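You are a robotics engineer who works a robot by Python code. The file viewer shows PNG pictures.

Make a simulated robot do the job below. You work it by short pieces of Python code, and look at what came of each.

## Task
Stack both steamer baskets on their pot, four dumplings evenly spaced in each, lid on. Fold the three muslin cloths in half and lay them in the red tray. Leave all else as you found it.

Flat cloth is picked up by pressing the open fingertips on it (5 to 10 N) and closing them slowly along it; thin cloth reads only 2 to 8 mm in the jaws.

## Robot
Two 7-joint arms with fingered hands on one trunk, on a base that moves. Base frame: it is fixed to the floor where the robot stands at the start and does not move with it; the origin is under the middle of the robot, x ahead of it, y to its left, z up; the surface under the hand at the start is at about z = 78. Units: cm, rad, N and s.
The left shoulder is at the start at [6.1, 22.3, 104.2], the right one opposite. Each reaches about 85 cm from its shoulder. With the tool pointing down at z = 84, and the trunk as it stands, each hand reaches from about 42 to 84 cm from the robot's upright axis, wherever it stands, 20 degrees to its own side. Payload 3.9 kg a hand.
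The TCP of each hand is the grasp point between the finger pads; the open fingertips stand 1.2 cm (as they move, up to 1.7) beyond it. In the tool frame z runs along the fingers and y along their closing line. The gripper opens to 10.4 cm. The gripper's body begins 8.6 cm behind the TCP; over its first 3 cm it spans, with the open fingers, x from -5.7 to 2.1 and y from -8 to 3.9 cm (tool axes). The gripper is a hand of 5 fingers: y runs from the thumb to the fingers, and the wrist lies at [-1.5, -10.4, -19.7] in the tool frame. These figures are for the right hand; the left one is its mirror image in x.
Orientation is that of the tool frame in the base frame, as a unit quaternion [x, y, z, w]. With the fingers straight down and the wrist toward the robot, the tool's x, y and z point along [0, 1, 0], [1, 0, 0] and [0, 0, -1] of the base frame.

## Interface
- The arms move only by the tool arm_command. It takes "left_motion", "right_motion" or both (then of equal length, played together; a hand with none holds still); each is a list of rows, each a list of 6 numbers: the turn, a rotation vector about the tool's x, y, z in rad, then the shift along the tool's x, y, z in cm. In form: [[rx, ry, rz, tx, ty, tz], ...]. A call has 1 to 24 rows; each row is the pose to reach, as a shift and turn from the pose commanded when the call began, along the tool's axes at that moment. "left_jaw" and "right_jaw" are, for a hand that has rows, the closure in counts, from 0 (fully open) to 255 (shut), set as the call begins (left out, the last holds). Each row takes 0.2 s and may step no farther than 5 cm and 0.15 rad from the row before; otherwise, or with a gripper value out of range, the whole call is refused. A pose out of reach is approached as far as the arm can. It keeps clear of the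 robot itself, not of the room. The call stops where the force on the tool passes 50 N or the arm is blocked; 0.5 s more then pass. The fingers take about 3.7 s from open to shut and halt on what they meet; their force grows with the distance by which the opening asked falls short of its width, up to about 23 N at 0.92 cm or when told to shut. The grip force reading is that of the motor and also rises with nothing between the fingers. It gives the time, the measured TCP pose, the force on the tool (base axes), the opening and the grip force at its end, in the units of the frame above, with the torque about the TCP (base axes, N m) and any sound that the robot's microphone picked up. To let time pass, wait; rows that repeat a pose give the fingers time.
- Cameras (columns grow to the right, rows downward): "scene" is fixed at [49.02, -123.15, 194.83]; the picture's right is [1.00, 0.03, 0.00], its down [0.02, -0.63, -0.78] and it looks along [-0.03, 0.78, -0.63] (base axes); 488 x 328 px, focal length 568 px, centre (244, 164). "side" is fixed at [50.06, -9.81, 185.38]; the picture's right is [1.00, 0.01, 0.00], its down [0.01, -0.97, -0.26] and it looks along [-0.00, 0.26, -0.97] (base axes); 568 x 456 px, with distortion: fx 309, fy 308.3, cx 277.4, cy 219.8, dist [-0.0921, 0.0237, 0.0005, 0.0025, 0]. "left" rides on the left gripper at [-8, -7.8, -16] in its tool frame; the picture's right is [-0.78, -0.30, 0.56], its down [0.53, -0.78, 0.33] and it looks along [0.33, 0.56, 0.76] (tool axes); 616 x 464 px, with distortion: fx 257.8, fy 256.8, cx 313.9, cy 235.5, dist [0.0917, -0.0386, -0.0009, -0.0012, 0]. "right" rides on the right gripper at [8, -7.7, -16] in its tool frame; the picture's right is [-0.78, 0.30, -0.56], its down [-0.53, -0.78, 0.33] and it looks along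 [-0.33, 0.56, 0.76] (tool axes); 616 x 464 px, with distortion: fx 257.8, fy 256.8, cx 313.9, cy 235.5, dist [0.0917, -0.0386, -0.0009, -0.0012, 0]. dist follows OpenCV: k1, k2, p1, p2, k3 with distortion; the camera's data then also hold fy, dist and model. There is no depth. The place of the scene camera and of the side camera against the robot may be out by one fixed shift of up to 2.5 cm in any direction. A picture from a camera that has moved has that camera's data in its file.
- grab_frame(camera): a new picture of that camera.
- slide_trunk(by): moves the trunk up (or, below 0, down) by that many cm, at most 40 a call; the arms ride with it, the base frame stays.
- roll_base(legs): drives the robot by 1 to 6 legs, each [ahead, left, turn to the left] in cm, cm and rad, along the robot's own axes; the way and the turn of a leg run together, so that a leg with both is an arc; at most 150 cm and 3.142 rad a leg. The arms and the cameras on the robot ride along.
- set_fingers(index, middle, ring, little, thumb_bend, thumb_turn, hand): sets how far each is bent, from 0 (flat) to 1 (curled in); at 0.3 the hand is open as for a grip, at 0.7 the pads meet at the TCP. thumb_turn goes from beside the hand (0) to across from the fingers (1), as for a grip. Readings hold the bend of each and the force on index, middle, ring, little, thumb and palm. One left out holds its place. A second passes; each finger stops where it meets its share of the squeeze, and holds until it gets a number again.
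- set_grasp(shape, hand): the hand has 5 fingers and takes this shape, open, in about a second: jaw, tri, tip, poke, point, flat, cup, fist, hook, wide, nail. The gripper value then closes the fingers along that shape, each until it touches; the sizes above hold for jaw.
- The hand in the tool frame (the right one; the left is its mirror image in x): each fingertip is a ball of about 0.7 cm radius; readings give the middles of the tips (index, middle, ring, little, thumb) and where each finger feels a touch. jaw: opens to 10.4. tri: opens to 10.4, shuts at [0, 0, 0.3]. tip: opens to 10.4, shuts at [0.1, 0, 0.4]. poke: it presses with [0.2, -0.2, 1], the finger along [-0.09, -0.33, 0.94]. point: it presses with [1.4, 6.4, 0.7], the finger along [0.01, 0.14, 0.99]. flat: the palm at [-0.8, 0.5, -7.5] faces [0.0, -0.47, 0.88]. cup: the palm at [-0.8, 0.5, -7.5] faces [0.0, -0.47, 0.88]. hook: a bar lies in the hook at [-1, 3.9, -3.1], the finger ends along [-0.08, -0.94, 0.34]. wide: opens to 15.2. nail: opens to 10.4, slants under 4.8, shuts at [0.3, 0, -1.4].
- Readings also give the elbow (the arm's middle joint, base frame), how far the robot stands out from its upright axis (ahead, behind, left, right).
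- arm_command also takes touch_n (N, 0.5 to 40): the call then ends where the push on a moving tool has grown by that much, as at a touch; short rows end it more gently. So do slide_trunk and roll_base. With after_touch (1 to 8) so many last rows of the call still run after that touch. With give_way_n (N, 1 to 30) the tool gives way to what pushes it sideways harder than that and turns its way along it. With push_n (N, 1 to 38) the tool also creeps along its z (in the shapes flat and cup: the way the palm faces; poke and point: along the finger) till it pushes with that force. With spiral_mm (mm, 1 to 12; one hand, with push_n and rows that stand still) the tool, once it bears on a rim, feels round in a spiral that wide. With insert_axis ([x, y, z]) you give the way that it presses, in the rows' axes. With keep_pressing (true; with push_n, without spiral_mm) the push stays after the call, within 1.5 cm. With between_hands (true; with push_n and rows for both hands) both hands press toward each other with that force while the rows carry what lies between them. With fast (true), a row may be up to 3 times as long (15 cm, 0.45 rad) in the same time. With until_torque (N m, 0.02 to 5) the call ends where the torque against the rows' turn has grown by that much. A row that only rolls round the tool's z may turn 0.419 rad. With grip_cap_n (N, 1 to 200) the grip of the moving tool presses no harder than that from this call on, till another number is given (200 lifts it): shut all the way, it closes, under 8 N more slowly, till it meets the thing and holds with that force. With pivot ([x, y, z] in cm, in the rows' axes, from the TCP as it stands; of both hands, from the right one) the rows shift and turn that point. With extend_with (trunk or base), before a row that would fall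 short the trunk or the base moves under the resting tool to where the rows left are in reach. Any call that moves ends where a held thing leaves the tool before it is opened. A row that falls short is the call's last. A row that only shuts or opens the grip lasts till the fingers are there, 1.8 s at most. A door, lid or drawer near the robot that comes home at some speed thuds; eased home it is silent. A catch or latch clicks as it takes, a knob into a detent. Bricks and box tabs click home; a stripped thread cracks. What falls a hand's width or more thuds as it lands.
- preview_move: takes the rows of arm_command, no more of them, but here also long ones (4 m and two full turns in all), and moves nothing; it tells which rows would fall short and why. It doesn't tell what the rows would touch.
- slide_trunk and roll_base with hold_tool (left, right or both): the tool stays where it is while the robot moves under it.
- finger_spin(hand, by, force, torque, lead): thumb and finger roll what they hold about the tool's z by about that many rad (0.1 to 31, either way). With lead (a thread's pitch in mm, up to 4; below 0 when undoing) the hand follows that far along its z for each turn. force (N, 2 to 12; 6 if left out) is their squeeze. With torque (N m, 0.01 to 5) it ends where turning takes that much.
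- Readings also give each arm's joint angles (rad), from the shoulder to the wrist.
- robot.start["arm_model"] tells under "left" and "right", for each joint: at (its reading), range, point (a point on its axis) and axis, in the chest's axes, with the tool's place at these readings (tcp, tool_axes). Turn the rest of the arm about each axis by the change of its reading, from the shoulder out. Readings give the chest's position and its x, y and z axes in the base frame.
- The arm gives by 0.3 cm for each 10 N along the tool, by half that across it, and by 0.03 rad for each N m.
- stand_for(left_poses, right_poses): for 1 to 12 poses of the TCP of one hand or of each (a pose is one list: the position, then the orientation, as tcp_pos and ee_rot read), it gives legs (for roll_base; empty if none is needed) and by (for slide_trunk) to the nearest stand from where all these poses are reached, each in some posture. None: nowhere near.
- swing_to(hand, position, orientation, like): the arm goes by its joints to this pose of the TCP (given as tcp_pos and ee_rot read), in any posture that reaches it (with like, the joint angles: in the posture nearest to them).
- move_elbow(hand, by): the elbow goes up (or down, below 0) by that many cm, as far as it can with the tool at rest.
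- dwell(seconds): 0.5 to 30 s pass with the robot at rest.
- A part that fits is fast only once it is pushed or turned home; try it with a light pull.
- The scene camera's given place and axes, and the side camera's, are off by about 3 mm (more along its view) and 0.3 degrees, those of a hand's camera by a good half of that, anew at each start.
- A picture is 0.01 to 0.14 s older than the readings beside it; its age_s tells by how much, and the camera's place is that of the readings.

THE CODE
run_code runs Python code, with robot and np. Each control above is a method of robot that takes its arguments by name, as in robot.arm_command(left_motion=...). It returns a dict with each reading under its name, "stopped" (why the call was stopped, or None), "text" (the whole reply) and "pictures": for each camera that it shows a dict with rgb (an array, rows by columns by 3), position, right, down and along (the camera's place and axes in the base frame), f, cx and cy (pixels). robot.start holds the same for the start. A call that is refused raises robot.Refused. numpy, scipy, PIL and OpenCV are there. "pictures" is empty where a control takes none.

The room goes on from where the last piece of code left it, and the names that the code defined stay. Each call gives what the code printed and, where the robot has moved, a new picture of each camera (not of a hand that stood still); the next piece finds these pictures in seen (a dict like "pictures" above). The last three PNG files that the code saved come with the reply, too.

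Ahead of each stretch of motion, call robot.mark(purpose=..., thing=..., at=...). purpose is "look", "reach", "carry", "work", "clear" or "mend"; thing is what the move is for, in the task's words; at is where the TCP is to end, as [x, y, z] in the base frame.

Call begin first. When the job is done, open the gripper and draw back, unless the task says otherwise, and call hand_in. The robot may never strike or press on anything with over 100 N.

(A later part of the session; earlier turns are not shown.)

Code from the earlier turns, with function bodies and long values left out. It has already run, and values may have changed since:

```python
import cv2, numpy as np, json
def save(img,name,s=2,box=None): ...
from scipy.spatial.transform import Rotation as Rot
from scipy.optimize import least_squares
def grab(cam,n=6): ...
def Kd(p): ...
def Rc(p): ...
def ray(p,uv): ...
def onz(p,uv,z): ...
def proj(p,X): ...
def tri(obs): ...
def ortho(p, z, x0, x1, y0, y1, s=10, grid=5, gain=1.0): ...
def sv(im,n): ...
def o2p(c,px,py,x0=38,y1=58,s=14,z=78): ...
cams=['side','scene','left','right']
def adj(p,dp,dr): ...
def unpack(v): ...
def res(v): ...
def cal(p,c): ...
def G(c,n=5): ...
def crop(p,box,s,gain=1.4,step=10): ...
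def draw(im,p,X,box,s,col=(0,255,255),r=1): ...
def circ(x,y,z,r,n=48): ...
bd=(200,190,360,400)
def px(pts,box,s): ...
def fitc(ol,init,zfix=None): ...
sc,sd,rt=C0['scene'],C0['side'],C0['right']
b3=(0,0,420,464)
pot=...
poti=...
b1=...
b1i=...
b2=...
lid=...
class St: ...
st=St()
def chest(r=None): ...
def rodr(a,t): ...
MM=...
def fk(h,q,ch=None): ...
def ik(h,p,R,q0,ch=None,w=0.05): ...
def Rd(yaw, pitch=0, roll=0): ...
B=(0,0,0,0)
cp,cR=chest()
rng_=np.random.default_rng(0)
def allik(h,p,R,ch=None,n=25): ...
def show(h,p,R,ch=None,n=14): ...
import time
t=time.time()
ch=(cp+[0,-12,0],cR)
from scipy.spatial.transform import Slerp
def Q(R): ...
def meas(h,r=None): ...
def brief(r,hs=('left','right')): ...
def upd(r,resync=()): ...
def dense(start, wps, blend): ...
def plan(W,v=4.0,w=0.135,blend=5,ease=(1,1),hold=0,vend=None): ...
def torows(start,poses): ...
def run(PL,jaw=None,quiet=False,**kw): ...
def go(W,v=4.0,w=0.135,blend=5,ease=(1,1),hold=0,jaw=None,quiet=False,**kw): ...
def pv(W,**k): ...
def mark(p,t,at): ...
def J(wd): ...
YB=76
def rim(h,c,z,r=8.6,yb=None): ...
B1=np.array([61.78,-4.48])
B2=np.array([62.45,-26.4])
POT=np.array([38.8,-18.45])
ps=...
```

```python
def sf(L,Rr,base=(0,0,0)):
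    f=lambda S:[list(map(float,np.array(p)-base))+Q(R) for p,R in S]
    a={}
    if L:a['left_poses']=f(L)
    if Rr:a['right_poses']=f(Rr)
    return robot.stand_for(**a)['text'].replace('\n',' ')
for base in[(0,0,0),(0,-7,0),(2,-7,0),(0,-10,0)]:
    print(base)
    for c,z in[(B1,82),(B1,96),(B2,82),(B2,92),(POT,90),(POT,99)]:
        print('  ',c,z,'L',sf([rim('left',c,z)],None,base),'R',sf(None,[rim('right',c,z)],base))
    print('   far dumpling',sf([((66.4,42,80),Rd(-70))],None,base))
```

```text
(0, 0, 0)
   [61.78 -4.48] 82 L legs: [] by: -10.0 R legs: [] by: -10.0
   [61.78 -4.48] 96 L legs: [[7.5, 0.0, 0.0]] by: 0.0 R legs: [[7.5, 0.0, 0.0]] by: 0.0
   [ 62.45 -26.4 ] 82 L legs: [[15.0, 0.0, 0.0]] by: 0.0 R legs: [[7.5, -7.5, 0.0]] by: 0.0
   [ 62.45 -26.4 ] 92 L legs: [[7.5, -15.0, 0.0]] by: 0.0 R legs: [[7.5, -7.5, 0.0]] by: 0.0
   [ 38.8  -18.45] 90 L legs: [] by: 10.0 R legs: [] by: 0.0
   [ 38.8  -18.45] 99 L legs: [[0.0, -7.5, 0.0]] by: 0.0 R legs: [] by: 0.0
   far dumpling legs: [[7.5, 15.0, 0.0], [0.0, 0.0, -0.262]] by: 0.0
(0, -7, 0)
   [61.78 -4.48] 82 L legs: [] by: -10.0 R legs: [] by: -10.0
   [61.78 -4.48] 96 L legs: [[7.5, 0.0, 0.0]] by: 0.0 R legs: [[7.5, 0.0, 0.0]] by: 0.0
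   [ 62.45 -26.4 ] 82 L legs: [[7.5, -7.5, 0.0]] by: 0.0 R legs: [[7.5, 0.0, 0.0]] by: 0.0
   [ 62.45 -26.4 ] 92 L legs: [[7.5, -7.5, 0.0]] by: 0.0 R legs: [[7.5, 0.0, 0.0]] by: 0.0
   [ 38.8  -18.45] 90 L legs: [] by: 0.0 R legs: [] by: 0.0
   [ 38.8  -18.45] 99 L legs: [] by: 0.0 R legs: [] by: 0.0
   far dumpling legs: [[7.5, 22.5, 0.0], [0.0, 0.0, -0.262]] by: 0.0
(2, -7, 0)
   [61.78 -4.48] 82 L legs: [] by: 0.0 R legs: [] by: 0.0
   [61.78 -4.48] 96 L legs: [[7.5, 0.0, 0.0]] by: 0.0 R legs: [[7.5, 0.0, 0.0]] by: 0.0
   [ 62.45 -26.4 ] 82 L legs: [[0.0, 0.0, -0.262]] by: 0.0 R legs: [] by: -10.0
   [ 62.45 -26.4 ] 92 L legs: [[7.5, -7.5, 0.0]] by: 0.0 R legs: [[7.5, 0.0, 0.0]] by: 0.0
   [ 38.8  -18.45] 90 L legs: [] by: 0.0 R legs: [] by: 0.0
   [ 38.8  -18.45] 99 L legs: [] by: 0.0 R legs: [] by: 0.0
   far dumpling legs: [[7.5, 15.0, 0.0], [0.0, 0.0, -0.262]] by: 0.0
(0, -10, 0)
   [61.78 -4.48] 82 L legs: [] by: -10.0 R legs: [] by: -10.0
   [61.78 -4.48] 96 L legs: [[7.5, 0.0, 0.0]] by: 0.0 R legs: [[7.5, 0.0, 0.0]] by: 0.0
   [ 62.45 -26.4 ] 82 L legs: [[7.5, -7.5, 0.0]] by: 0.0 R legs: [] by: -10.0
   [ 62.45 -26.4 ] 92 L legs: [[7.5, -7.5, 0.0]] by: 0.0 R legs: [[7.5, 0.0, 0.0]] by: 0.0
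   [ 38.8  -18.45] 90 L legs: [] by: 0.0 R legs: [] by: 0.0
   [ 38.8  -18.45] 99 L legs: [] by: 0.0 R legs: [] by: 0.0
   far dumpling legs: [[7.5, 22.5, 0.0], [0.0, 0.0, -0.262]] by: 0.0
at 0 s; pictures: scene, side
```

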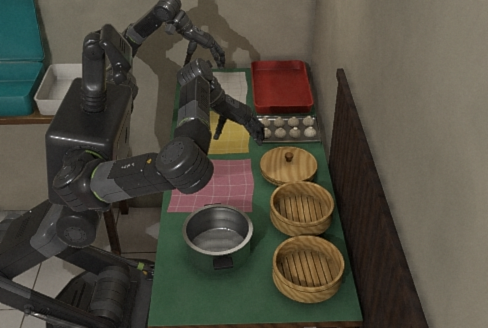

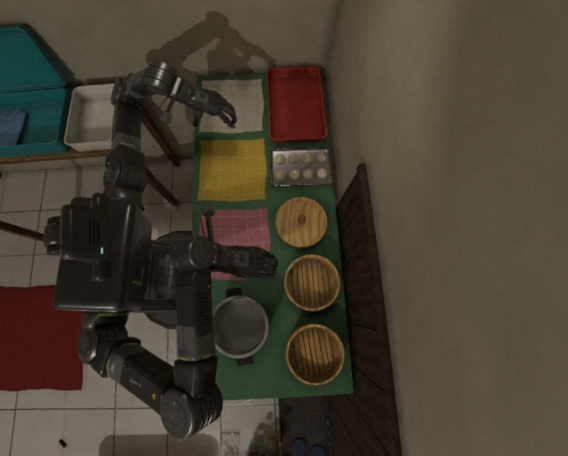

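```python
def pv1(h,p,R,base=(0,0,0)):
    r=robot.preview_move(**{h+'_motion':torows(st.cmd[h],[(np.array(p,float)-base,R)])}); return r['text'].split('\n')[0]
for base in[(0,0,0),(3,-6,0)]:
  print(base)
  for c,z in[(B1,82),(B1,99),(B2,82),(B2,92),(POT,90),(POT,99)]:
    for h in('left','right'): print(' ',c,z,pv1(h,*rim(h,c,z),base))
  print(pv1('left',(66.4,42,80),Rd(-70),base))
  print(pv1('left',(66.4,42,90),Rd(-70),base))
  for yw in(0,-45,-90,-135): print(yw,pv1('left',(38.8,-22,95),Rd(yw),base))
```

```text
in reach)
  [ 62.45 -26.4 ] 82 right hand would fall short: row 1 (row 1: joint 7 at its end (1 is at the shoulder); short by 19.4 cm and 0.576 rad; another posture of the arm reaches the last pose; with extend_with the robot looks for a place from which the rows are in reach)
  [ 62.45 -26.4 ] 92 left hand would fall short: row 1 (row 1: joint 2 at its end (1 is at the shoulder); short by 22.4 cm and 0.436 rad; the last pose is in reach with the trunk moved by -5.0 cm; with extend_with the robot looks for a place from which the rows are in reach)
  [ 62.45 -26.4 ] 92 right hand would fall short: row 1 (row 1: joint 7 at its end (1 is at the shoulder); short by 17.8 cm and 0.576 rad; another posture of the arm reaches the last pose; with extend_with the robot looks for a place from which the rows are in reach)
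  [ 38.8  -18.45] 90 left hand would fall short: row 1 (row 1: joint 4 at its end (1 is at the shoulder); short by 35.7 cm and 0.873 rad; the last pose is in reach with the trunk moved by 10.0 cm; with extend_with the robot looks for a place from which the rows are in reach)
  [ 38.8  -18.45] 90 right hand would fall short: row 1 (row 1: joint 7 at its end (1 is at the shoulder); short by 8.8 cm and 0.384 rad; another posture of the arm reaches the last pose; with extend_with the robot looks for a place from which the rows are in reach)
  [ 38.8  -18.45] 99 left hand would fall short: row 1 (row 1: joint 2 at its end (1 is at the shoulder); short by 8.6 cm and 0.209 rad; the last pose is in reach with the trunk moved by -15.0 cm; with extend_with the robot looks for a place from which the rows are in reach)
  [ 38.8  -18.45] 99 right hand would fall short: row 1 (row 1: joint 6, 7 at its end (1 is at the shoulder); short by 6.1 cm and 0.279 rad; another posture of the arm reaches the last pose; with extend_with the robot looks for a place from which the rows are in reach)
left hand would fall short: row 1 (row 1: joint 1, 5 at its end (1 is at the shoulder); short by 4.4 cm and 0.122 rad; the last pose is in reach with the trunk moved by -5.0 cm; with extend_with the robot looks for a place from which the rows are in reach)
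left hand would fall short: row 1 (row 1: joint 1 at its end (1 is at the shoulder); short by 2.5 cm and 0.087 rad; no clear posture reaches the last pose from here; it does with the base 10.0 cm ahead and 0.0 to the left; it does with the tool turned by [0.471, -0.227, 0.0] rad about the base axes; with extend_with the robot looks for a place from which the rows are in reach)
0 left hand would fall short: row 1 (row 1: joint 4 at its end (1 is at the shoulder); short by 51.4 cm and 0.0 rad; the last pose is in reach with the trunk moved by 10.0 cm; with extend_with the robot looks for a place from which the rows are in reach)
-45 left hand would fall short: row 1 (row 1: joint 4 at its end (1 is at the shoulder); short by 47.9 cm and 0.576 rad; the last pose is in reach with the trunk moved by 5.0 cm; with extend_with the robot looks for a place from which the rows are in reach)
-90 left hand would fall short: row 1 (row 1: joint 2 at its end (1 is at the shoulder); short by 20.8 cm and 0.506 rad; the last pose is in reach with the trunk moved by 10.0 cm; with extend_with the robot looks for a place from which the rows are in reach)
-135 left hand would fall short: row 1 (row 1: joint 2 at its end (1 is at the shoulder); short by 20.9 cm and 0.75 rad; the last pose is in reach with the trunk moved by 5.0 cm; with extend_with the robot looks for a place from which the rows are in reach)
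(3, -6, 0)
  [61.78 -4.48] 82 every row is in reach
  [61.78 -4.48] 82 right hand would fall short: row 1 (row 1: joint 7 at its end (1 is at the shoulder); short by 6.6 cm and 0.332 rad; another posture of the arm reaches the last pose; with extend_with the robot looks for a place from which the rows are in reach)
  [61.78 -4.48] 99 every row is in reach
  [61.78 -4.48] 99 right hand would fall short: row 1 (row 1: joint 7 at its end (1 is at the shoulder); short by 4.1 cm and 0.367 rad; another posture of the arm reaches the last pose; with extend_with the robot looks for a place from which the rows are in reach)
  [ 62.45 -26.4 ] 82 left hand would fall short: row 1 (row 1: joint 1, 2 at its end (1 is at the shoulder); short by 16.1 cm and 0.332 rad; another posture of the arm reaches the last pose; with extend_with the robot looks for a place from which the rows are in reach)
  [ 62.45 -26.4 ] 82 right hand would fall short: row 1 (row 1: joint 7 at its end (1 is at the shoulder); short by 15.2 cm and 0.524 rad; another posture of the arm reaches the last pose; with extend_with the robot looks for a place from which the rows are in reach)
  [ 62.45 -26.4 ] 92 left hand would fall short: row 1 (row 1: joint 1, 2 at its end (1 is at the shoulder); short by 15.5 cm and 0.349 rad; another posture of the arm reaches the last pose; with extend_with the robot looks for a place from which the rows are in reach)
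  [ 62.45 -26.4 ] 92 right hand would fall short: row 1 (row 1: joint 7 at its end (1 is at the shoulder); short by 13.2 cm and 0.524 rad; another posture of the arm reaches the last pose; with extend_with the robot looks for a place from which the rows are in reach)
  [ 38.8  -18.45] 90 left hand would fall short: row 1 (row 1: joint 4 at its end (1 is at the shoulder); short by 31.3 cm and 0.873 rad; another posture of the arm reaches the last pose; with extend_with the robot looks for a place from which the rows are in reach)
  [ 38.8  -18.45] 90 right hand would fall short: row 1 (row 1: joint 7 at its end (1 is at the shoulder); short by 5.4 cm and 0.262 rad; another posture of the arm reaches the last pose; with extend_with the robot looks for a place from which the rows are in reach)
  [ 38.8  -18.45] 99 left hand would fall short: row 1 (row 1: joint 2 at its end (1 is at the shoulder); short by 2.2 cm and 0.07 rad; another posture of the arm reaches the last pose; with extend_with the robot looks for a place from which the rows are in reach)
  [ 38.8  -18.45] 99 right hand would fall short: row 1 (row 1: joint 6, 7 at its end (1 is at the shoulder); short by 2.1 cm and 0.122 rad; another posture of the arm reaches the last pose; with extend_with the robot looks for a place from which the rows are in reach)
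left hand would fall short: row 1 (row 1: joint 1, 5 at its end (1 is at the shoulder); short by 4.4 cm and 0.14 rad; the last pose is in reach with the trunk moved by -10.0 cm; with extend_with the robot looks for a place from which the rows are in reach)
left hand would fall short: row 1 (row 1: joint 1, 5 at its end (1 is at the shoulder); short by 2.6 cm and 0.087 rad; no clear posture reaches the last pose from here; it does with the base 10.0 cm ahead and 0.0 to the left; it does with the tool turned by [0.471, -0.227, 0.0] rad about the base axes; with extend_with the robot looks for a place from which the rows are in reach)
0 left hand would fall short: row 1 (row 1: joint 4 at its end (1 is at the shoulder); short by 46.5 cm and 0.0 rad; another posture of the arm reaches the last pose; with extend_with the robot looks for a place from which the rows are in reach)
-45 left hand would fall short: row 1 (row 1: joint 4 at its end (1 is at the shoulder); short by 43.2 cm and 0.576 rad; another posture of the arm reaches the last pose; with extend_with the robot looks for a place from which the rows are in reach)
-90 left hand would fall short: row 1 (row 1: joint 2 at its end (1 is at the shoulder); short by 14.3 cm and 0.384 rad; the last pose is in reach with the trunk moved by 10.0 cm; with extend_with the robot looks for a place from which the rows are in reach)
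-135 left hand would fall short: row 1 (row 1: joint 2 at its end (1 is at the shoulder); short by 15.1 cm and 0.611 rad; the last pose is in reach with the trunk moved by 5.0 cm; with extend_with the robot looks for a place from which the rows are in reach)
at 0 s; pictures: scene, side
```

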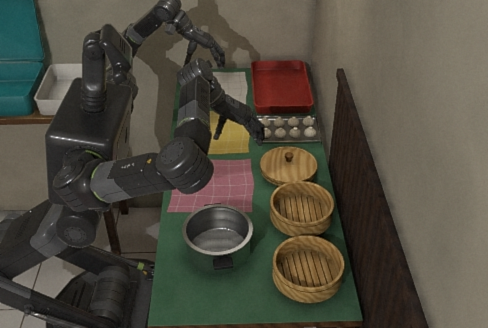

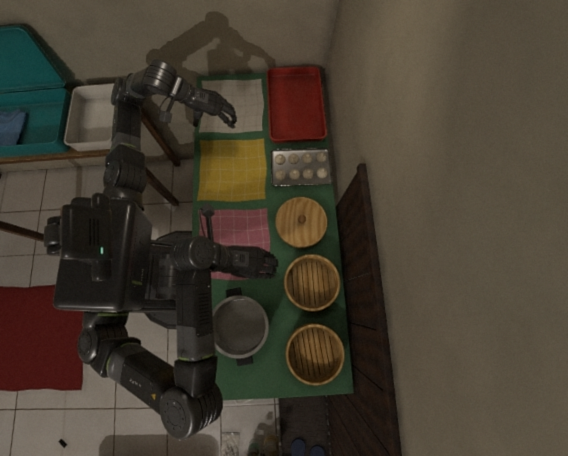

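```python
ch=(cp+[4,-5,0],cR)
def simswing(h,q0,q1,ch=None,n=9):
    for s in np.linspace(0,1,n):
        q=np.array(q0)*(1-s)+np.array(q1)*s; a,b,pts,_=fk(h,q,ch); print('  %.2f tcp'%s,a,'wr',pts[5],'el',pts[3],'cam',a+b@np.array([8 if h=='right' else -8,-7.7,-16]))
qr,e=ik('right',*rim('right',B2-[4,0],96),np.array([1.6,.8,-1.15,1.2,1.85,-1.45,-1.0]),ch); print(qr,e)
simswing('right',st.r['right_joint angles'],qr,ch)
ql,e=ik('left',*rim('left',B2+[-6,6],96),np.array([1.65,.1,-1.25,1.2,1.65,-1.2,-.5]),ch); print(ql,e)
simswing('left',st.r['left_joint angles'],ql,ch)
for p,yw in[((66.4,42,80),-35),((66.4,42,86),-35),((66.5,35.6,80),-45),((51,34,80),-70),((38.8,-22.8,90),0),((38.8,-22.8,104),0),((38.8,-14,90),0),((34.5,-18.4,90),-90),((43,-18.4,104),-90)]:
    q,e=ik('left',np.array(p),Rd(yw),np.array([1.65,.5,-1.3,1.4,1.4,-1.2,0]),ch); print(p,yw,q,'%.2f'%e,fk('left',q,ch)[2][[3,5]].ravel())
```

```text
[ 1.67  1.01 -1.08  1.44  1.97 -1.56 -0.82] 6.675393309805804e-05
  0.00 tcp [ 47.51  -5.17 103.39] wr [ 37.09  -6.64 123.14] el [ 37.88 -36.65 119.  ] cam [ 39.82   2.86 119.38]
  0.12 tcp [ 40.68   1.97 104.92] wr [ 40.87  -9.92 123.87] el [ 37.98 -39.24 116.76] cam [ 42.35   0.54 124.27]
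  0.25 tcp [ 38.81   6.24 115.84] wr [ 44.49 -13.79 124.03] el [ 37.72 -41.75 114.51] cam [ 48.55  -5.04 128.37]
  0.38 tcp [ 46.42   3.54 128.79] wr [ 47.81 -18.18 123.63] el [ 37.08 -44.16 112.3 ] cam [ 56.15 -13.31 127.93]
  0.50 tcp [ 60.42  -6.49 134.18] wr [ 50.67 -23.04 122.71] el [ 36.07 -46.46 110.19] cam [ 61.18 -21.93 122.33]
  0.62 tcp [ 72.5  -19.46 127.7 ] wr [ 52.95 -28.27 121.35] el [ 34.73 -48.62 108.23] cam [ 61.16 -28.48 114.69]
  0.75 tcp [ 75.62 -29.44 113.58] wr [ 54.53 -33.78 119.65] el [ 33.06 -50.64 106.47] cam [ 56.83 -32.42 109.42]
  0.88 tcp [ 68.75 -33.7  100.78] wr [ 55.33 -39.48 117.73] el [ 31.12 -52.49 104.97] cam [ 51.13 -35.52 108.87]
  1.00 tcp [ 56.37 -34.74  96.  ] wr [ 55.3  -45.24 115.73] el [ 28.94 -54.17 103.75] cam [ 46.74 -40.28 112.  ]
[ 1.76  0.28 -1.23  1.52  1.62 -1.28 -0.09] 0.0001325320486479666
  0.00 tcp [ 34.21  37.36 101.26] wr [ 23.78  38.85 120.99] el [  3.99  49.34 100.57] cam [ 26.52  29.35 117.26]
  0.12 tcp [35.64 38.76 97.88] wr [ 24.75  44.22 116.64] el [ 3.67 48.21 95.24] cam [ 27.71  34.2  115.07]
  0.25 tcp [39.02 37.26 94.05] wr [ 27.97  47.31 110.69] el [ 6.19 46.44 89.64] cam [ 30.33  37.04 111.48]
  0.38 tcp [44.16 32.15 91.37] wr [ 34.13  46.6  105.19] el [11.5  44.01 85.21] cam [ 34.96  36.45 107.99]
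  0.50 tcp [49.65 23.61 91.1 ] wr [ 42.24  41.4  102.46] el [18.85 40.93 83.2 ] cam [ 40.78  31.72 106.43]
  0.62 tcp [53.49 12.8  93.07] wr [ 49.84  32.17 103.64] el [26.97 37.29 84.41] cam [ 45.72  23.26 107.55]
  0.75 tcp [54.6   1.7  95.57] wr [ 54.41  20.44 107.8 ] el [34.4  33.23 88.97] cam [ 47.83  12.55 110.27]
  0.88 tcp [53.97 -7.28 96.62] wr [ 55.08   8.43 112.51] el [39.74 28.94 96.32] cam [ 46.83   1.83 112.29]
  1.00 tcp [ 54.37 -12.06  96.  ] wr [ 53.3   -1.57 115.72] el [ 42.07  24.61 105.38] cam [ 44.74  -6.52 112.  ]
(66.4, 42, 80) -35 [ 1.41  0.98 -1.06  0.91  1.74 -1.16 -0.82] 0.00 [28.96 43.56 98.59 58.71 49.22 99.73]
(66.4, 42, 86) -35 [ 1.53  0.99 -1.07  0.92  1.72 -1.26 -0.76] 0.00 [ 29.28  43.73 101.01  58.71  49.22 105.73]
(66.5, 35.6, 80) -45 [ 1.4   0.94 -1.07  1.02  1.75 -1.19 -0.84] 0.00 [29.95 42.7  98.08 60.19 44.05 99.73]
(51, 34, 80) -70 [ 1.34  1.34 -1.22  1.57  2.06 -1.21 -1.13] 0.00 [ 18.91  48.78 101.23  48.85  44.32  99.72]
(38.8, -22.8, 90) 0 [ 1.79 -0.29 -1.42  1.77  1.03 -1.96  1.9 ] 0.00 [ 40.88   6.03 105.87  28.35 -21.3  109.72]
(38.8, -22.8, 104) 0 [ 2.28 -0.24 -1.33  1.59  1.46 -1.84  1.81] 0.00 [ 36.91   7.59 120.49  28.35 -21.3  123.72]
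(38.8, -14, 90) 0 [ 1.82 -0.04 -1.43  2.08  1.11 -1.97  1.98] 0.00 [ 42.66  14.05 106.74  28.35 -12.5  109.72]
(34.5, -18.4, 90) -90 [ 1.67  0.16 -1.31  2.03  1.42 -1.21  0.31] 0.00 [ 42.68  20.6  102.09  36.    -7.96 109.72]
(43, -18.4, 104) -90 [ 1.9   0.11 -1.12  1.59  1.75 -1.39 -0.01] 0.00 [ 42.37  18.96 109.98  44.5   -7.96 123.72]
at 0 s; pictures: none, as the robot has not moved
```

```python
for p,yw in[((40,-36,100),60),((42,-38,98),76),((44,-36,100),30)]:
    qr,e=ik('right',np.array(p),Rd(yw),np.array([1.5,1.1,-1.0,1.9,1.85,-1.45,-.5])); print(p,yw,qr,e)
    simswing('right',st.r['right_joint angles'],qr,None,7)
for p,yw in[((44,28,100),-45),((42,32,101),-30)]:
    ql,e=ik('left',np.array(p),Rd(yw),np.array([1.6,1.2,-1.1,1.9,1.8,-1.4,0])); print(p,yw,ql,e)
    simswing('left',st.r['left_joint angles'],ql,None,7)
```

```text
(40, -36, 100) 60 [ 1.59  1.46 -0.88  1.85  2.07 -1.54 -0.54] 5.7735090908510316e-05
  0.00 tcp [ 43.51  -0.17 103.39] wr [ 33.09  -1.64 123.14] el [ 33.88 -31.65 119.  ] cam [ 35.82   7.86 119.38]
  0.17 tcp [ 34.16   6.97 108.2 ] wr [ 37.13  -8.58 124.02] el [ 33.11 -37.32 115.29] cam [ 39.47   1.51 126.13]
  0.33 tcp [ 36.36   5.73 125.62] wr [ 40.08 -16.25 123.74] el [ 30.9  -42.48 111.64] cam [ 47.43 -10.09 128.19]
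  0.50 tcp [ 51.16  -8.2  134.94] wr [ 41.56 -24.26 122.68] el [ 27.36 -46.94 108.45] cam [ 51.91 -22.42 121.65]
  0.67 tcp [ 62.35 -25.56 125.24] wr [ 41.34 -32.16 121.32] el [ 22.7  -50.55 106.07] cam [ 47.82 -30.31 113.18]
  0.83 tcp [ 57.53 -34.78 107.88] wr [ 39.44 -39.49 120.17] el [ 17.23 -53.17 104.75] cam [ 38.32 -34.28 111.04]
  1.00 tcp [ 40. -36. 100.] wr [ 36.08 -45.8  119.73] el [ 11.34 -54.7  104.67] cam [ 29.22 -38.67 116.  ]
(42, -38, 98) 76 [ 1.54  1.36 -0.88  1.65  2.12 -1.68 -0.88] 0.00010408022883024935
  0.00 tcp [ 43.51  -0.17 103.39] wr [ 33.09  -1.64 123.14] el [ 33.88 -31.65 119.  ] cam [ 35.82   7.86 119.38]
  0.17 tcp [ 34.72   7.75 108.7 ] wr [ 37.94  -8.19 124.06] el [ 33.44 -36.81 115.16] cam [ 39.92   1.9  126.53]
  0.33 tcp [ 38.9    6.14 126.92] wr [ 41.87 -15.8  123.69] el [ 31.69 -41.56 111.41] cam [ 49.14 -10.29 129.03]
  0.50 tcp [ 55.9   -9.67 134.97] wr [ 44.36 -24.09 122.34] el [ 28.71 -45.77 108.1 ] cam [ 54.92 -23.94 121.77]
  0.67 tcp [ 66.96 -28.38 122.39] wr [ 45.07 -32.62 120.51] el [ 24.68 -49.32 105.56] cam [ 51.18 -32.86 111.88]
  0.83 tcp [ 60.25 -37.12 104.  ] wr [ 43.89 -40.92 118.78] el [ 19.88 -52.09 104.04] cam [ 41.45 -37.51 109.07]
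  1.00 tcp [ 42. -38.  98.] wr [ 40.93 -48.5  117.73] el [ 14.64 -53.99 103.7 ] cam [ 32.37 -43.54 114.  ]
(44, -36, 100) 30 [ 1.61  1.43 -0.89  1.94  1.75 -1.44  0.02] 0.00010784219247054382
  0.00 tcp [ 43.51  -0.17 103.39] wr [ 33.09  -1.64 123.14] el [ 33.88 -31.65 119.  ] cam [ 35.82   7.86 119.38]
  0.17 tcp [ 34.77   6.98 107.63] wr [ 36.63  -8.28 123.88] el [ 33.13 -37.17 115.42] cam [ 39.69   1.68 125.71]
  0.33 tcp [ 35.78   6.64 123.58] wr [ 39.19 -15.47 123.61] el [ 31.04 -42.21 111.9 ] cam [ 46.89  -9.01 126.9 ]
  0.50 tcp [ 48.55  -5.26 133.81] wr [ 40.45 -22.88 122.64] el [ 27.68 -46.6  108.77] cam [ 50.34 -19.63 120.79]
  0.67 tcp [ 60.19 -21.88 127.31] wr [ 40.25 -30.1  121.38] el [ 23.25 -50.2  106.36] cam [ 46.67 -26.17 113.97]
  0.83 tcp [ 58.64 -33.   111.07] wr [ 38.6  -36.77 120.28] el [ 18.02 -52.87 104.93] cam [ 39.52 -29.58 112.59]
  1.00 tcp [ 44. -36. 100.] wr [ 35.7  -42.52 119.73] el [ 12.32 -54.53 104.64] cam [ 33.33 -32.92 116.  ]
(44, 28, 100) -45 [ 1.71  1.28 -1.    1.98  1.81 -1.42 -0.02] 1.686317032775139e-05
  0.00 tcp [ 30.21  42.36 101.26] wr [ 19.78  43.85 120.99] el [ -0.01  54.34 100.57] cam [ 22.52  34.35 117.26]
  0.17 tcp [32.81 40.19 99.6 ] wr [ 22.61  45.21 118.86] el [ 2.74 54.33 97.86] cam [ 24.02  35.08 116.21]
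  0.33 tcp [35.7  37.1  98.78] wr [ 26.21  44.98 117.44] el [ 6.37 54.19 96.47] cam [ 26.02  34.6  115.49]
  0.50 tcp [38.41 33.64 98.71] wr [ 29.99  43.33 117.03] el [10.24 53.96 96.64] cam [ 28.15  33.08 115.25]
  0.67 tcp [40.67 30.5  99.06] wr [ 33.36  40.83 117.51] el [13.7  53.68 98.35] cam [ 30.08  31.   115.4 ]
  0.83 tcp [42.48 28.42 99.52] wr [ 35.94  38.24 118.52] el [ 16.16  53.41 101.29] cam [ 31.66  29.01 115.7 ]
  1.00 tcp [ 44.  28. 100.] wr [ 37.68  36.44 119.72] el [ 17.19  53.19 104.96] cam [ 32.9   27.79 116.  ]
(42, 32, 101) -30 [ 1.74  1.41 -0.97  2.06  1.75 -1.45  0.18] 5.767935831876928e-05
  0.00 tcp [ 30.21  42.36 101.26] wr [ 19.78  43.85 120.99] el [ -0.01  54.34 100.57] cam [ 22.52  34.35 117.26]
  0.17 tcp [ 32.96  39.84 100.05] wr [ 22.63  44.4  119.36] el [ 3.13 54.48 98.46] cam [ 24.2   34.33 116.55]
  0.33 tcp [35.64 36.9  99.71] wr [ 25.8   43.6  118.65] el [ 6.6  54.5  97.89] cam [ 26.07  33.31 116.29]
  0.50 tcp [37.89 34.17 99.92] wr [ 28.72  41.98 118.77] el [ 9.71 54.46 98.73] cam [ 27.8   31.72 116.4 ]
  0.67 tcp [ 39.64  32.24 100.32] wr [ 31.05  40.19 119.38] el [ 11.95  54.4  100.62] cam [ 29.25  30.14 116.66]
  0.83 tcp [ 40.98  31.48 100.71] wr [ 32.68  38.89 120.12] el [ 13.03  54.36 103.  ] cam [ 30.4   29.09 116.89]
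  1.00 tcp [ 42.  32. 101.] wr [ 33.71  38.52 120.72] el [ 12.97  54.38 105.33] cam [ 31.33  28.92 117.  ]
at 0 s; pictures: none, as the robot has not moved
```

```python
mark('reach','steamer basket',rim('right',B2,82)[0])
r=upd(robot.swing_to(hand='right',position=[40,-36,100],orientation=Q(Rd(60)),like=[1.59,1.46,-.88,1.85,2.07,-1.54,-.54]),('right',)); brief(r,['right'])
mark('reach','steamer basket',rim('left',B2,82)[0])
r=upd(robot.swing_to(hand='left',position=[44,28,100],orientation=Q(Rd(-45)),like=[1.71,1.28,-1.,1.98,1.81,-1.42,-.02]),('left',)); brief(r,['left'])
print(r['text'])
```

```text
t 5.7 stopped None []
  right [39.98, -36.01, 99.99] F [0.0, 0.3, 0.2] T [-0.05, 0.01, 0.0] w 10.38 g 0.0 ff [0.1, 0.0, 0.0, 0.1, 0.0, 0.0] 
    q [1.602, 1.463, -0.892, 1.85, 2.077, -1.538, -0.538] el [11.3, -54.7, 104.6]
t 10.8 stopped None []
  left [44.07, 27.99, 99.88] F [-0.1, 0.1, 0.1] T [-0.02, -0.01, 0.01] w 10.36 g 0.0 ff [0.0, 0.0, 0.1, 0.1, 0.0, 0.1] 
    q [1.649, 1.271, -0.923, 1.983, 1.801, -1.436, -0.019] el [17.4, 53.1, 104.4]
clock: 10.8
left_tcp_pos: [44.07, 27.99, 99.88]
left_ee_rot: [0.924, 0.384, -0.001, 0.002]
left_contact_force: [-0.1, 0.1, 0.1]
left_ft_torque: [-0.02, -0.01, 0.01]
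left_gripper_width: 10.36
left_grip_force: 0.0
left_shape: jaw
left_bend: [0.3, 0.3, 0.3, 0.3, 0.3, 0.97]
left_finger forces: [0.0, 0.0, 0.1, 0.1, 0.0, 0.1]
left_fingertips: [[-0.59, 5.8, 0.31], [1.12, 5.87, 0.45], [2.77, 6.03, 0.05], [4.3, 5.69, -1.92], [0.02, -5.92, 0.18]]
left_joint angles: [1.649, 1.271, -0.923, 1.983, 1.801, -1.436, -0.019]
left_elbow: [17.4, 53.1, 104.4]
right_tcp_pos: [40.1, -36.02, 99.87]
right_ee_rot: [0.259, 0.966, 0.0, 0.0]
right_contact_force: [0.0, 0.4, 0.3]
right_ft_torque: [-0.07, 0.01, -0.01]
right_gripper_width: 10.38
right_grip_force: 0.0
right_shape: jaw
right_bend: [0.3, 0.3, 0.3, 0.3, 0.3, 0.97]
right_finger forces: [0.1, 0.0, 0.1, 0.0, 0.0, 0.0]
right_fingertips: [[0.67, 5.78, 0.26], [-1.1, 5.9, 0.4], [-2.81, 5.91, 0.02], [-4.34, 5.67, -1.87], [-0.02, -5.96, 0.21]]
right_joint angles: [1.597, 1.464, -0.897, 1.852, 2.075, -1.531, -0.541]
right_elbow: [11.2, -54.7, 104.8]
trunk travel left (down, up): [-16.8, 22.4]
robot x, y, heading: [-0.01, -0.22, -0.002]
stands out: [52.0, 43.0, 60.0, 61.0]
chest position: [2.22, -0.03, 104.95]
chest axes: [[0.9841, 0.0, -0.1777], [0.0, 1.0, 0.0002], [0.1777, -0.0002, 0.9841]]
at 11 s; pictures: scene, right, left, side
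```

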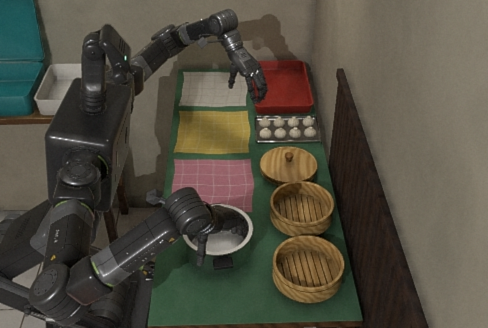

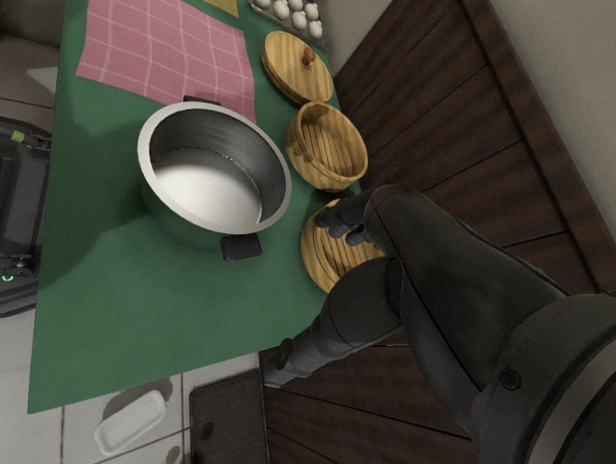

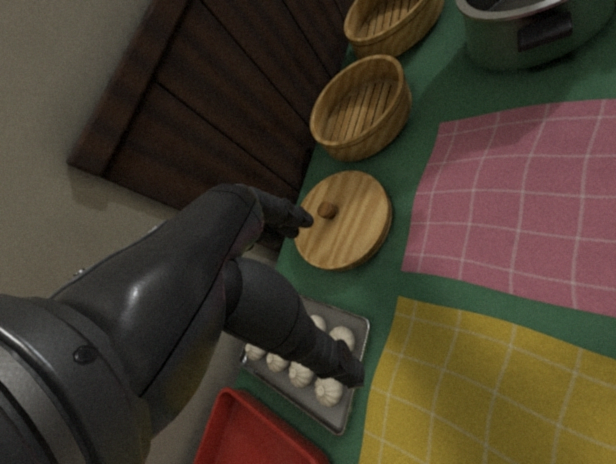

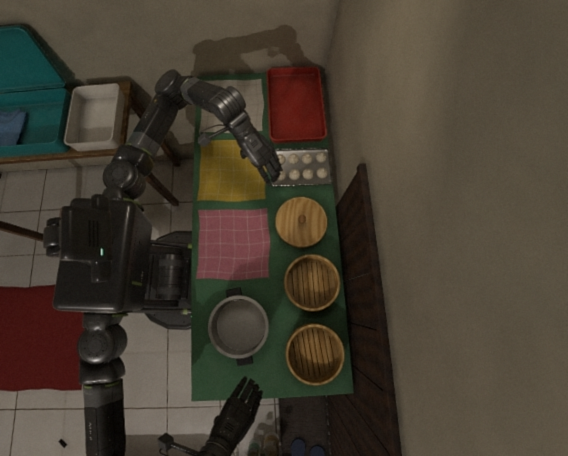

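```python
S1={c:G(c,6) for c in cams}
bx=(120,20,390,300); im=crop(S1['right'],bx,4)
for v in [pot,poti,b1,b1i,b2,lid]: draw(im,S1['right'],circ(*v[0]),bx,4)
sv(im,'a.png')
bx2=(280,0,616,280); im=crop(S1['left'],bx2,4)
for v in [pot,b1,b1i,b2,lid]: draw(im,S1['left'],circ(*v[0]),bx2,4)
sv(im,'b.png')
for base in[(0,0,0),(4,-5,0)]:
  print(base)
  for c,z in[(B2,82),(B2,92),(POT,90),(POT,99)]:
    for h in('left','right'): print(' ',c,z,pv1(h,*rim(h,c,z),base)[:170])
  for yw in(0,-20,-110): print(yw,pv1('left',(38.8,-22,95),Rd(yw),base)[:170])
  print(pv1('left',(66.4,42,80),Rd(-35),base)[:170])
```

```text
(0, 0, 0)
  [ 62.45 -26.4 ] 82 every row is in reach
  [ 62.45 -26.4 ] 82 every row is in reach
  [ 62.45 -26.4 ] 92 every row is in reach
  [ 62.45 -26.4 ] 92 every row is in reach
  [ 38.8  -18.45] 90 every row is in reach
  [ 38.8  -18.45] 90 every row is in reach
  [ 38.8  -18.45] 99 every row is in reach
  [ 38.8  -18.45] 99 every row is in reach
0 every row is in reach
-20 every row is in reach
-110 every row is in reach
every row is in reach
(4, -5, 0)
  [ 62.45 -26.4 ] 82 every row is in reach
  [ 62.45 -26.4 ] 82 every row is in reach
  [ 62.45 -26.4 ] 92 every row is in reach
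  [ 62.45 -26.4 ] 92 every row is in reach
  [ 38.8  -18.45] 90 every row is in reach
  [ 38.8  -18.45] 90 every row is in reach
  [ 38.8  -18.45] 99 every row is in reach
  [ 38.8  -18.45] 99 every row is in reach
0 every row is in reach
-20 every row is in reach
-110 every row is in reach
every row is in reach
at 11 s; pictures: scene, side, a.png, b.png
```

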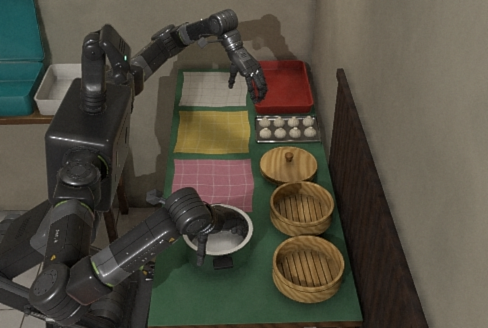

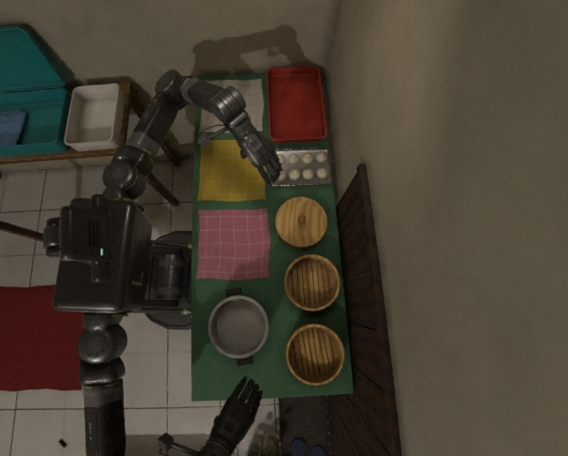

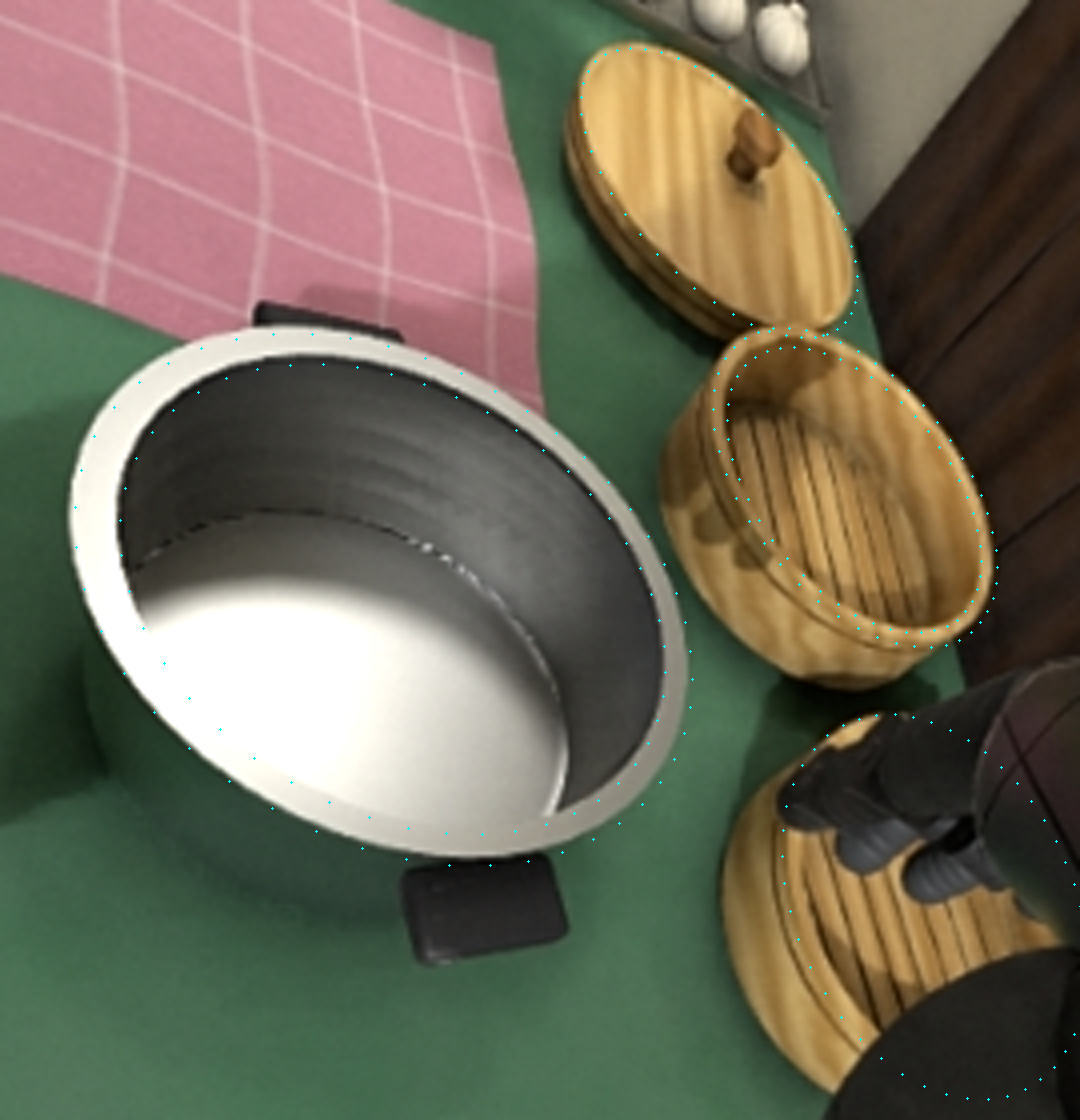

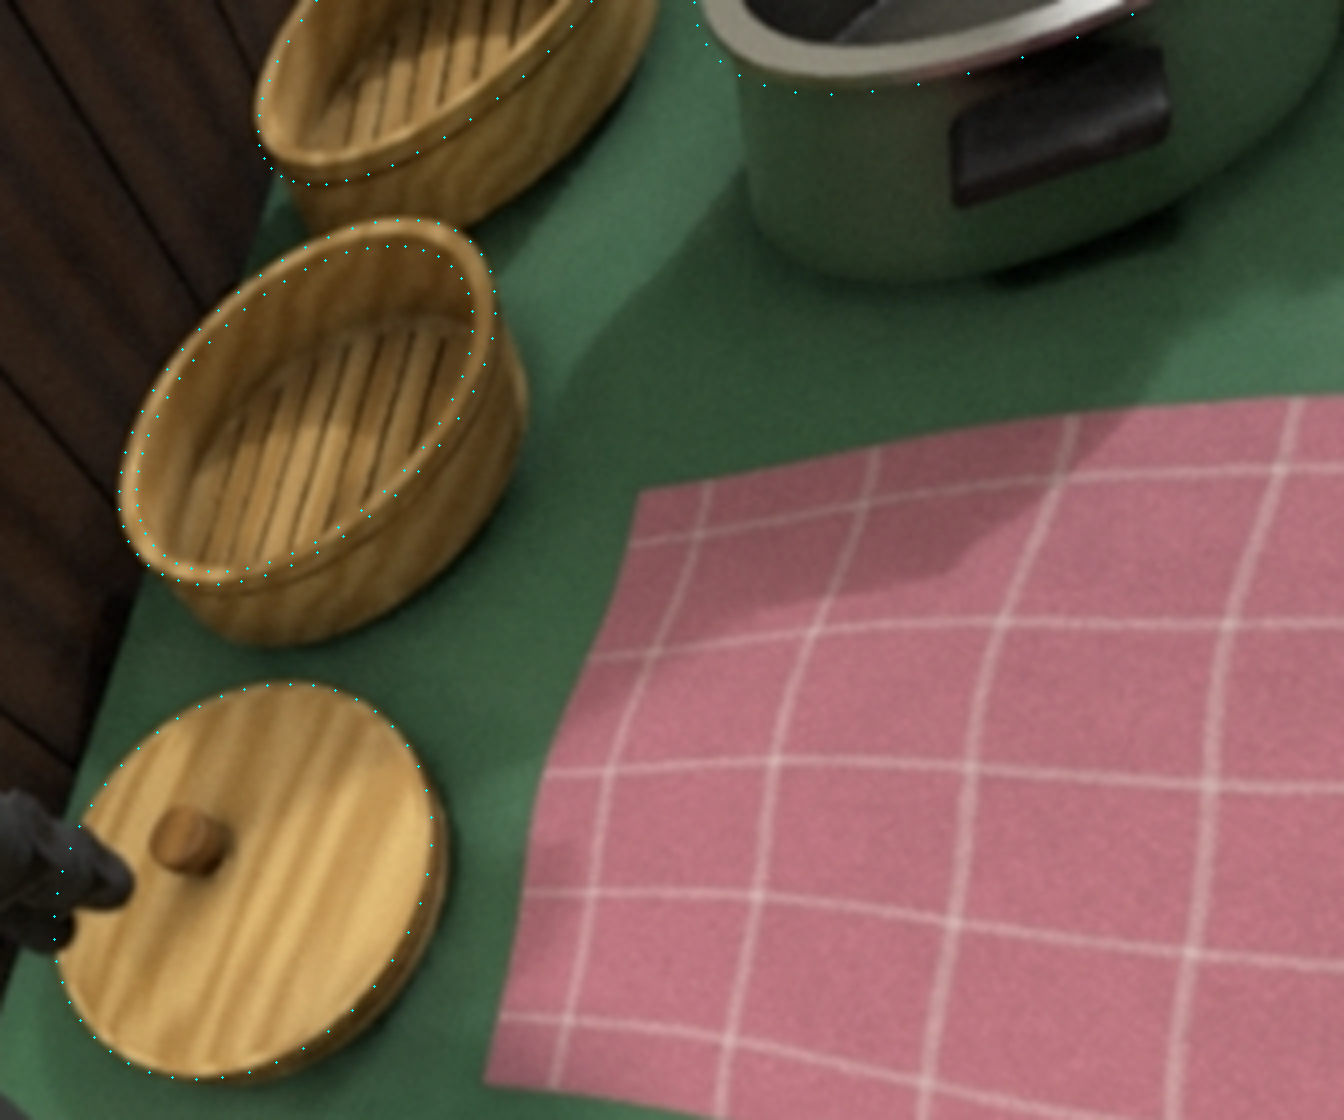

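```python
R1,L1=S1['right'],S1['left']
pot=fitc([(R1,px([(69,510),(100,412),(190,342),(310,324),(450,366),(580,455),(660,565),(688,665),(660,765),(560,846),(470,857),(300,820),(160,716),(95,610)],bx,4)),(L1,px([(702,10),(740,60),(840,78),(960,68)],bx2,4)),(rt,px([(825,1240),(1167,1230),(1130,1085),(1145,1350)],b3,3))],[38,-19,88,9]); print('pot outer',pot)
poti=fitc([(R1,px([(118,500),(160,405),(300,354),(450,392),(600,505),(662,660),(630,755),(560,812)],bx,4)),(L1,px([(745,5),(790,36),(870,44),(1000,25)],bx2,4)),(rt,px([(849,1240),(1150,1230)],b3,3))],[38,-19,88,9]); print('pot inner',poti)
b1i=fitc([(R1,px([(724,410),(740,357),(785,338),(860,365),(940,445),(980,550),(960,610),(900,627),(820,590),(750,505)],bx,4)),(L1,px([(137,480),(200,340),(300,262),(400,235),(475,300),(440,415),(330,525),(210,570)],bx2,4)),(rt,px([(769,640),(860,545),(905,812)],b3,3))],[61,-4,85,9]); print('b1 inner',b1i)
print('b2 w/ z fixed', fitc([(sd,px([(533,985),(850,985),(690,820),(690,1153)],bd,6))],[61,-27,85,9],b1i[0][2]), 'b1 side only',fitc([(sd,px([(522,555),(824,555),(672,403),(672,709)],bd,6))],[61,-4,85,9],b1i[0][2]))
print('b2 hands', fitc([(L1,px([(281,110),(300,145),(330,150),(420,112),(520,35),(315,20)],bx2,4)),(R1,px([(806,840),(820,930),(870,1015)],bx,4))],[61,-27,85,9],b1i[0][2]))
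print('pot side only',fitc([(S1['side'],px([(393,820),(235,652),(235,990)],bd,6))],[38,-19,88,9],poti[0][2]))
# floor height of basket 1
for z in (79,79.5,80): print(z,np.linalg.norm(onz(R1,px([(760,402),(850,450),(910,520),(932,590)],bx,4),z)[:,:2]-b1i[0][:2],axis=1),np.linalg.norm(onz(L1,px([(420,314),(320,333),(230,405),(185,490)],bx2,4),z)[:,:2]-b1i[0][:2],axis=1))
for z in (78.2,78.7,79.2): print('bottom',z,np.linalg.norm(onz(R1,px([(661,500),(700,590),(780,668),(850,688)],bx,4),z)[:,:2]-b1i[0][:2],axis=1),np.linalg.norm(onz(L1,px([(526,410),(480,525),(380,615),(270,647)],bx2,4),z)[:,:2]-b1i[0][:2],axis=1))
```

```text
pot outer (array([ 38.62, -18.39,  87.27,   9.27]), np.float64(0.26637137198642336))
pot inner (array([ 38.52, -18.47,  87.32,   8.24]), np.float64(0.12930893796859344))
b1 inner (array([61.52, -4.49, 84.54,  8.23]), np.float64(0.27854725865092433))
b2 w/ z fixed (array([ 62.4 , -26.31,  84.54,   8.12]), np.float64(0.022225060057371238)) b1 side only (array([61.7 , -4.43, 84.54,  8.09]), np.float64(0.014000725684157445))
b2 hands (array([ 62.06, -26.49,  84.54,   7.83]), np.float64(0.414238268250088))
pot side only (array([ 38.83, -18.24,  87.32,   8.28]), np.float64(1.756631995419866e-08))
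79 [ 9.27  9.69 10.13  9.75] [ 9.5  10.86 11.06 10.09]
79.5 [8.76 8.93 9.4  9.2 ] [ 8.98 10.16 10.34  9.53]
80 [8.28 8.18 8.67 8.69] [8.49 9.45 9.63 8.99]
bottom 78.2 [8.21 7.61 7.83 8.23] [8.51 7.87 7.86 8.32]
bottom 78.7 [8.5  8.11 8.28 8.44] [8.59 8.26 8.32 8.59]
bottom 79.2 [8.8  8.62 8.75 8.68] [8.7  8.66 8.78 8.88]
at 11 s; pictures: none, as the robot has not moved
```

```python
B1=np.array([61.55,-4.5]);B2=np.array([62.25,-26.4]);POT=np.array([38.6,-18.43])
mark('reach','steamer basket',rim('left',B2,82.4)[0])
for h in('left','right'):
    r=upd(robot.set_grasp(shape='tri',hand=h)); print(h,r[h+'_fingertips'],r[h+'_bend'],r[h+'_gripper_width'])
r=go({'left':[((56,-8,96),Rd(-68)),rim('left',B2,88.5)],'right':[((54,-36,96),Rd(72)),rim('right',B2,88.5)]},v=[4.5,3],jaw=J(3.4),blend=8)
for h in('left','right'): print(h,r[h+'_fingertips'],r[h+'_bend'])
```

```text
left [[-0.8, 5.83, 0.24], [1.01, 5.92, 0.43], [2.51, -0.74, -5.27], [3.72, -0.9, -5.54], [0.02, -5.92, 0.18]] [0.31, 0.3, 0.93, 0.92, 0.3, 0.97] 10.21
right [[0.89, 5.79, 0.32], [-0.93, 5.91, 0.42], [-2.52, -0.73, -5.33], [-3.65, -0.87, -5.61], [-0.02, -5.96, 0.21]] [0.31, 0.3, 0.93, 0.92, 0.3, 0.97] 10.21
t 16.9 stopped None []
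  left [60.16, -18.16, 88.29] F [-0.2, 0.3, -0.1] T [-0.06, -0.03, 0.03] w 3.45 g 0.0 ff [0.0, 0.0, 0.1, 0.1, 0.0, 0.0] 
    q [1.765, -0.192, -1.395, 0.684, 1.74, -1.117, -0.51] el [37.9, 14.1, 105.0]
  right [60.19, -34.79, 88.47] F [-0.2, -0.1, 0.1] T [0.0, -0.02, -0.01] w 3.37 g 0.0 ff [0.0, 0.0, 0.0, 0.0, 0.1, 0.1] 
    q [1.546, 0.81, -0.953, 0.976, 1.784, -1.63, -1.152] el [29.6, -44.9, 100.5]
left [[-0.93, 2.4, 0.41], [0.82, 2.47, 0.37], [2.51, -0.71, -5.6], [3.6, -0.83, -6.18], [0.05, -2.51, 0.31]] [0.57, 0.57, 0.95, 0.96, 0.57, 1.0]
right [[0.93, 2.3, 0.44], [-0.82, 2.32, 0.37], [-2.48, -0.69, -5.45], [-3.69, -0.83, -6.29], [-0.02, -2.53, 0.28]] [0.57, 0.57, 0.95, 0.96, 0.57, 1.0]
at 17 s; pictures: scene, right, left, side
```

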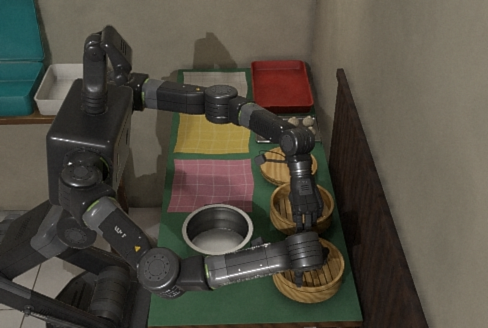

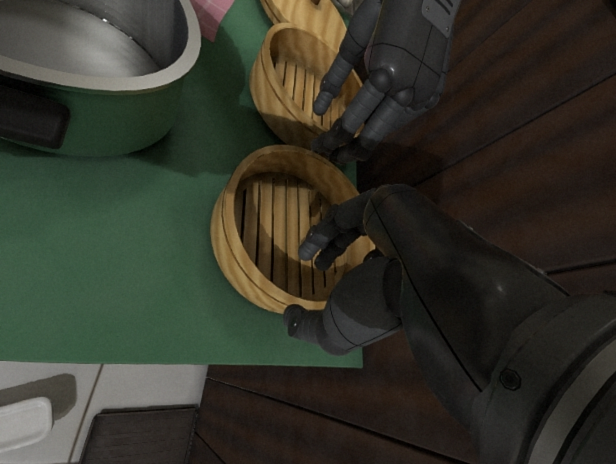

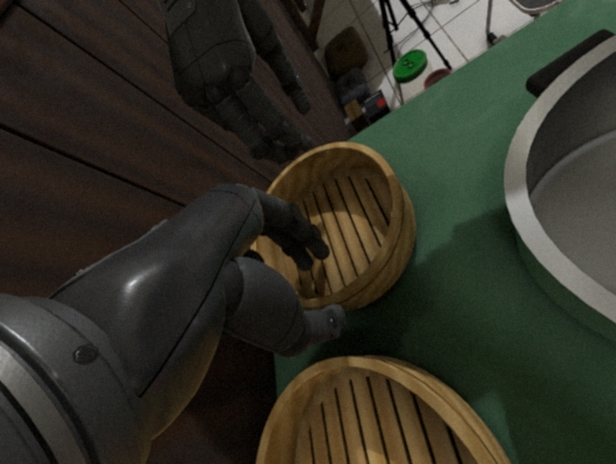

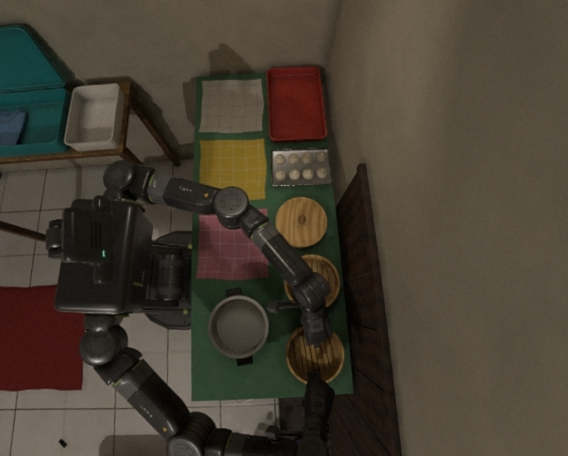

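```python
S2={c:G(c,6) for c in cams}
bx=(200,0,470,370); im=crop(S2['right'],bx,3.5,1.8)
for X in [circ(*B2,84.5,8.15),circ(*B2,84.5,9.05),circ(*B1,84.5,8.15),circ(*POT,87.3,9.27)]: draw(im,S2['right'],X,bx,3.5)
sv(im,'a.png')
bx2=(150,0,616,464); im=crop(S2['left'],bx2,3,1.8)
for X in [circ(*B2,84.5,8.15),circ(*B2,84.5,9.05),circ(*B1,84.5,8.15),circ(*B1,84.5,9.05),circ(*POT,87.3,9.27),circ(*POT,87.3,8.24)]: draw(im,S2['left'],X,bx2,3)
sv(im,'b.png')
```

```text
at 17 s; pictures: a.png, b.png
```

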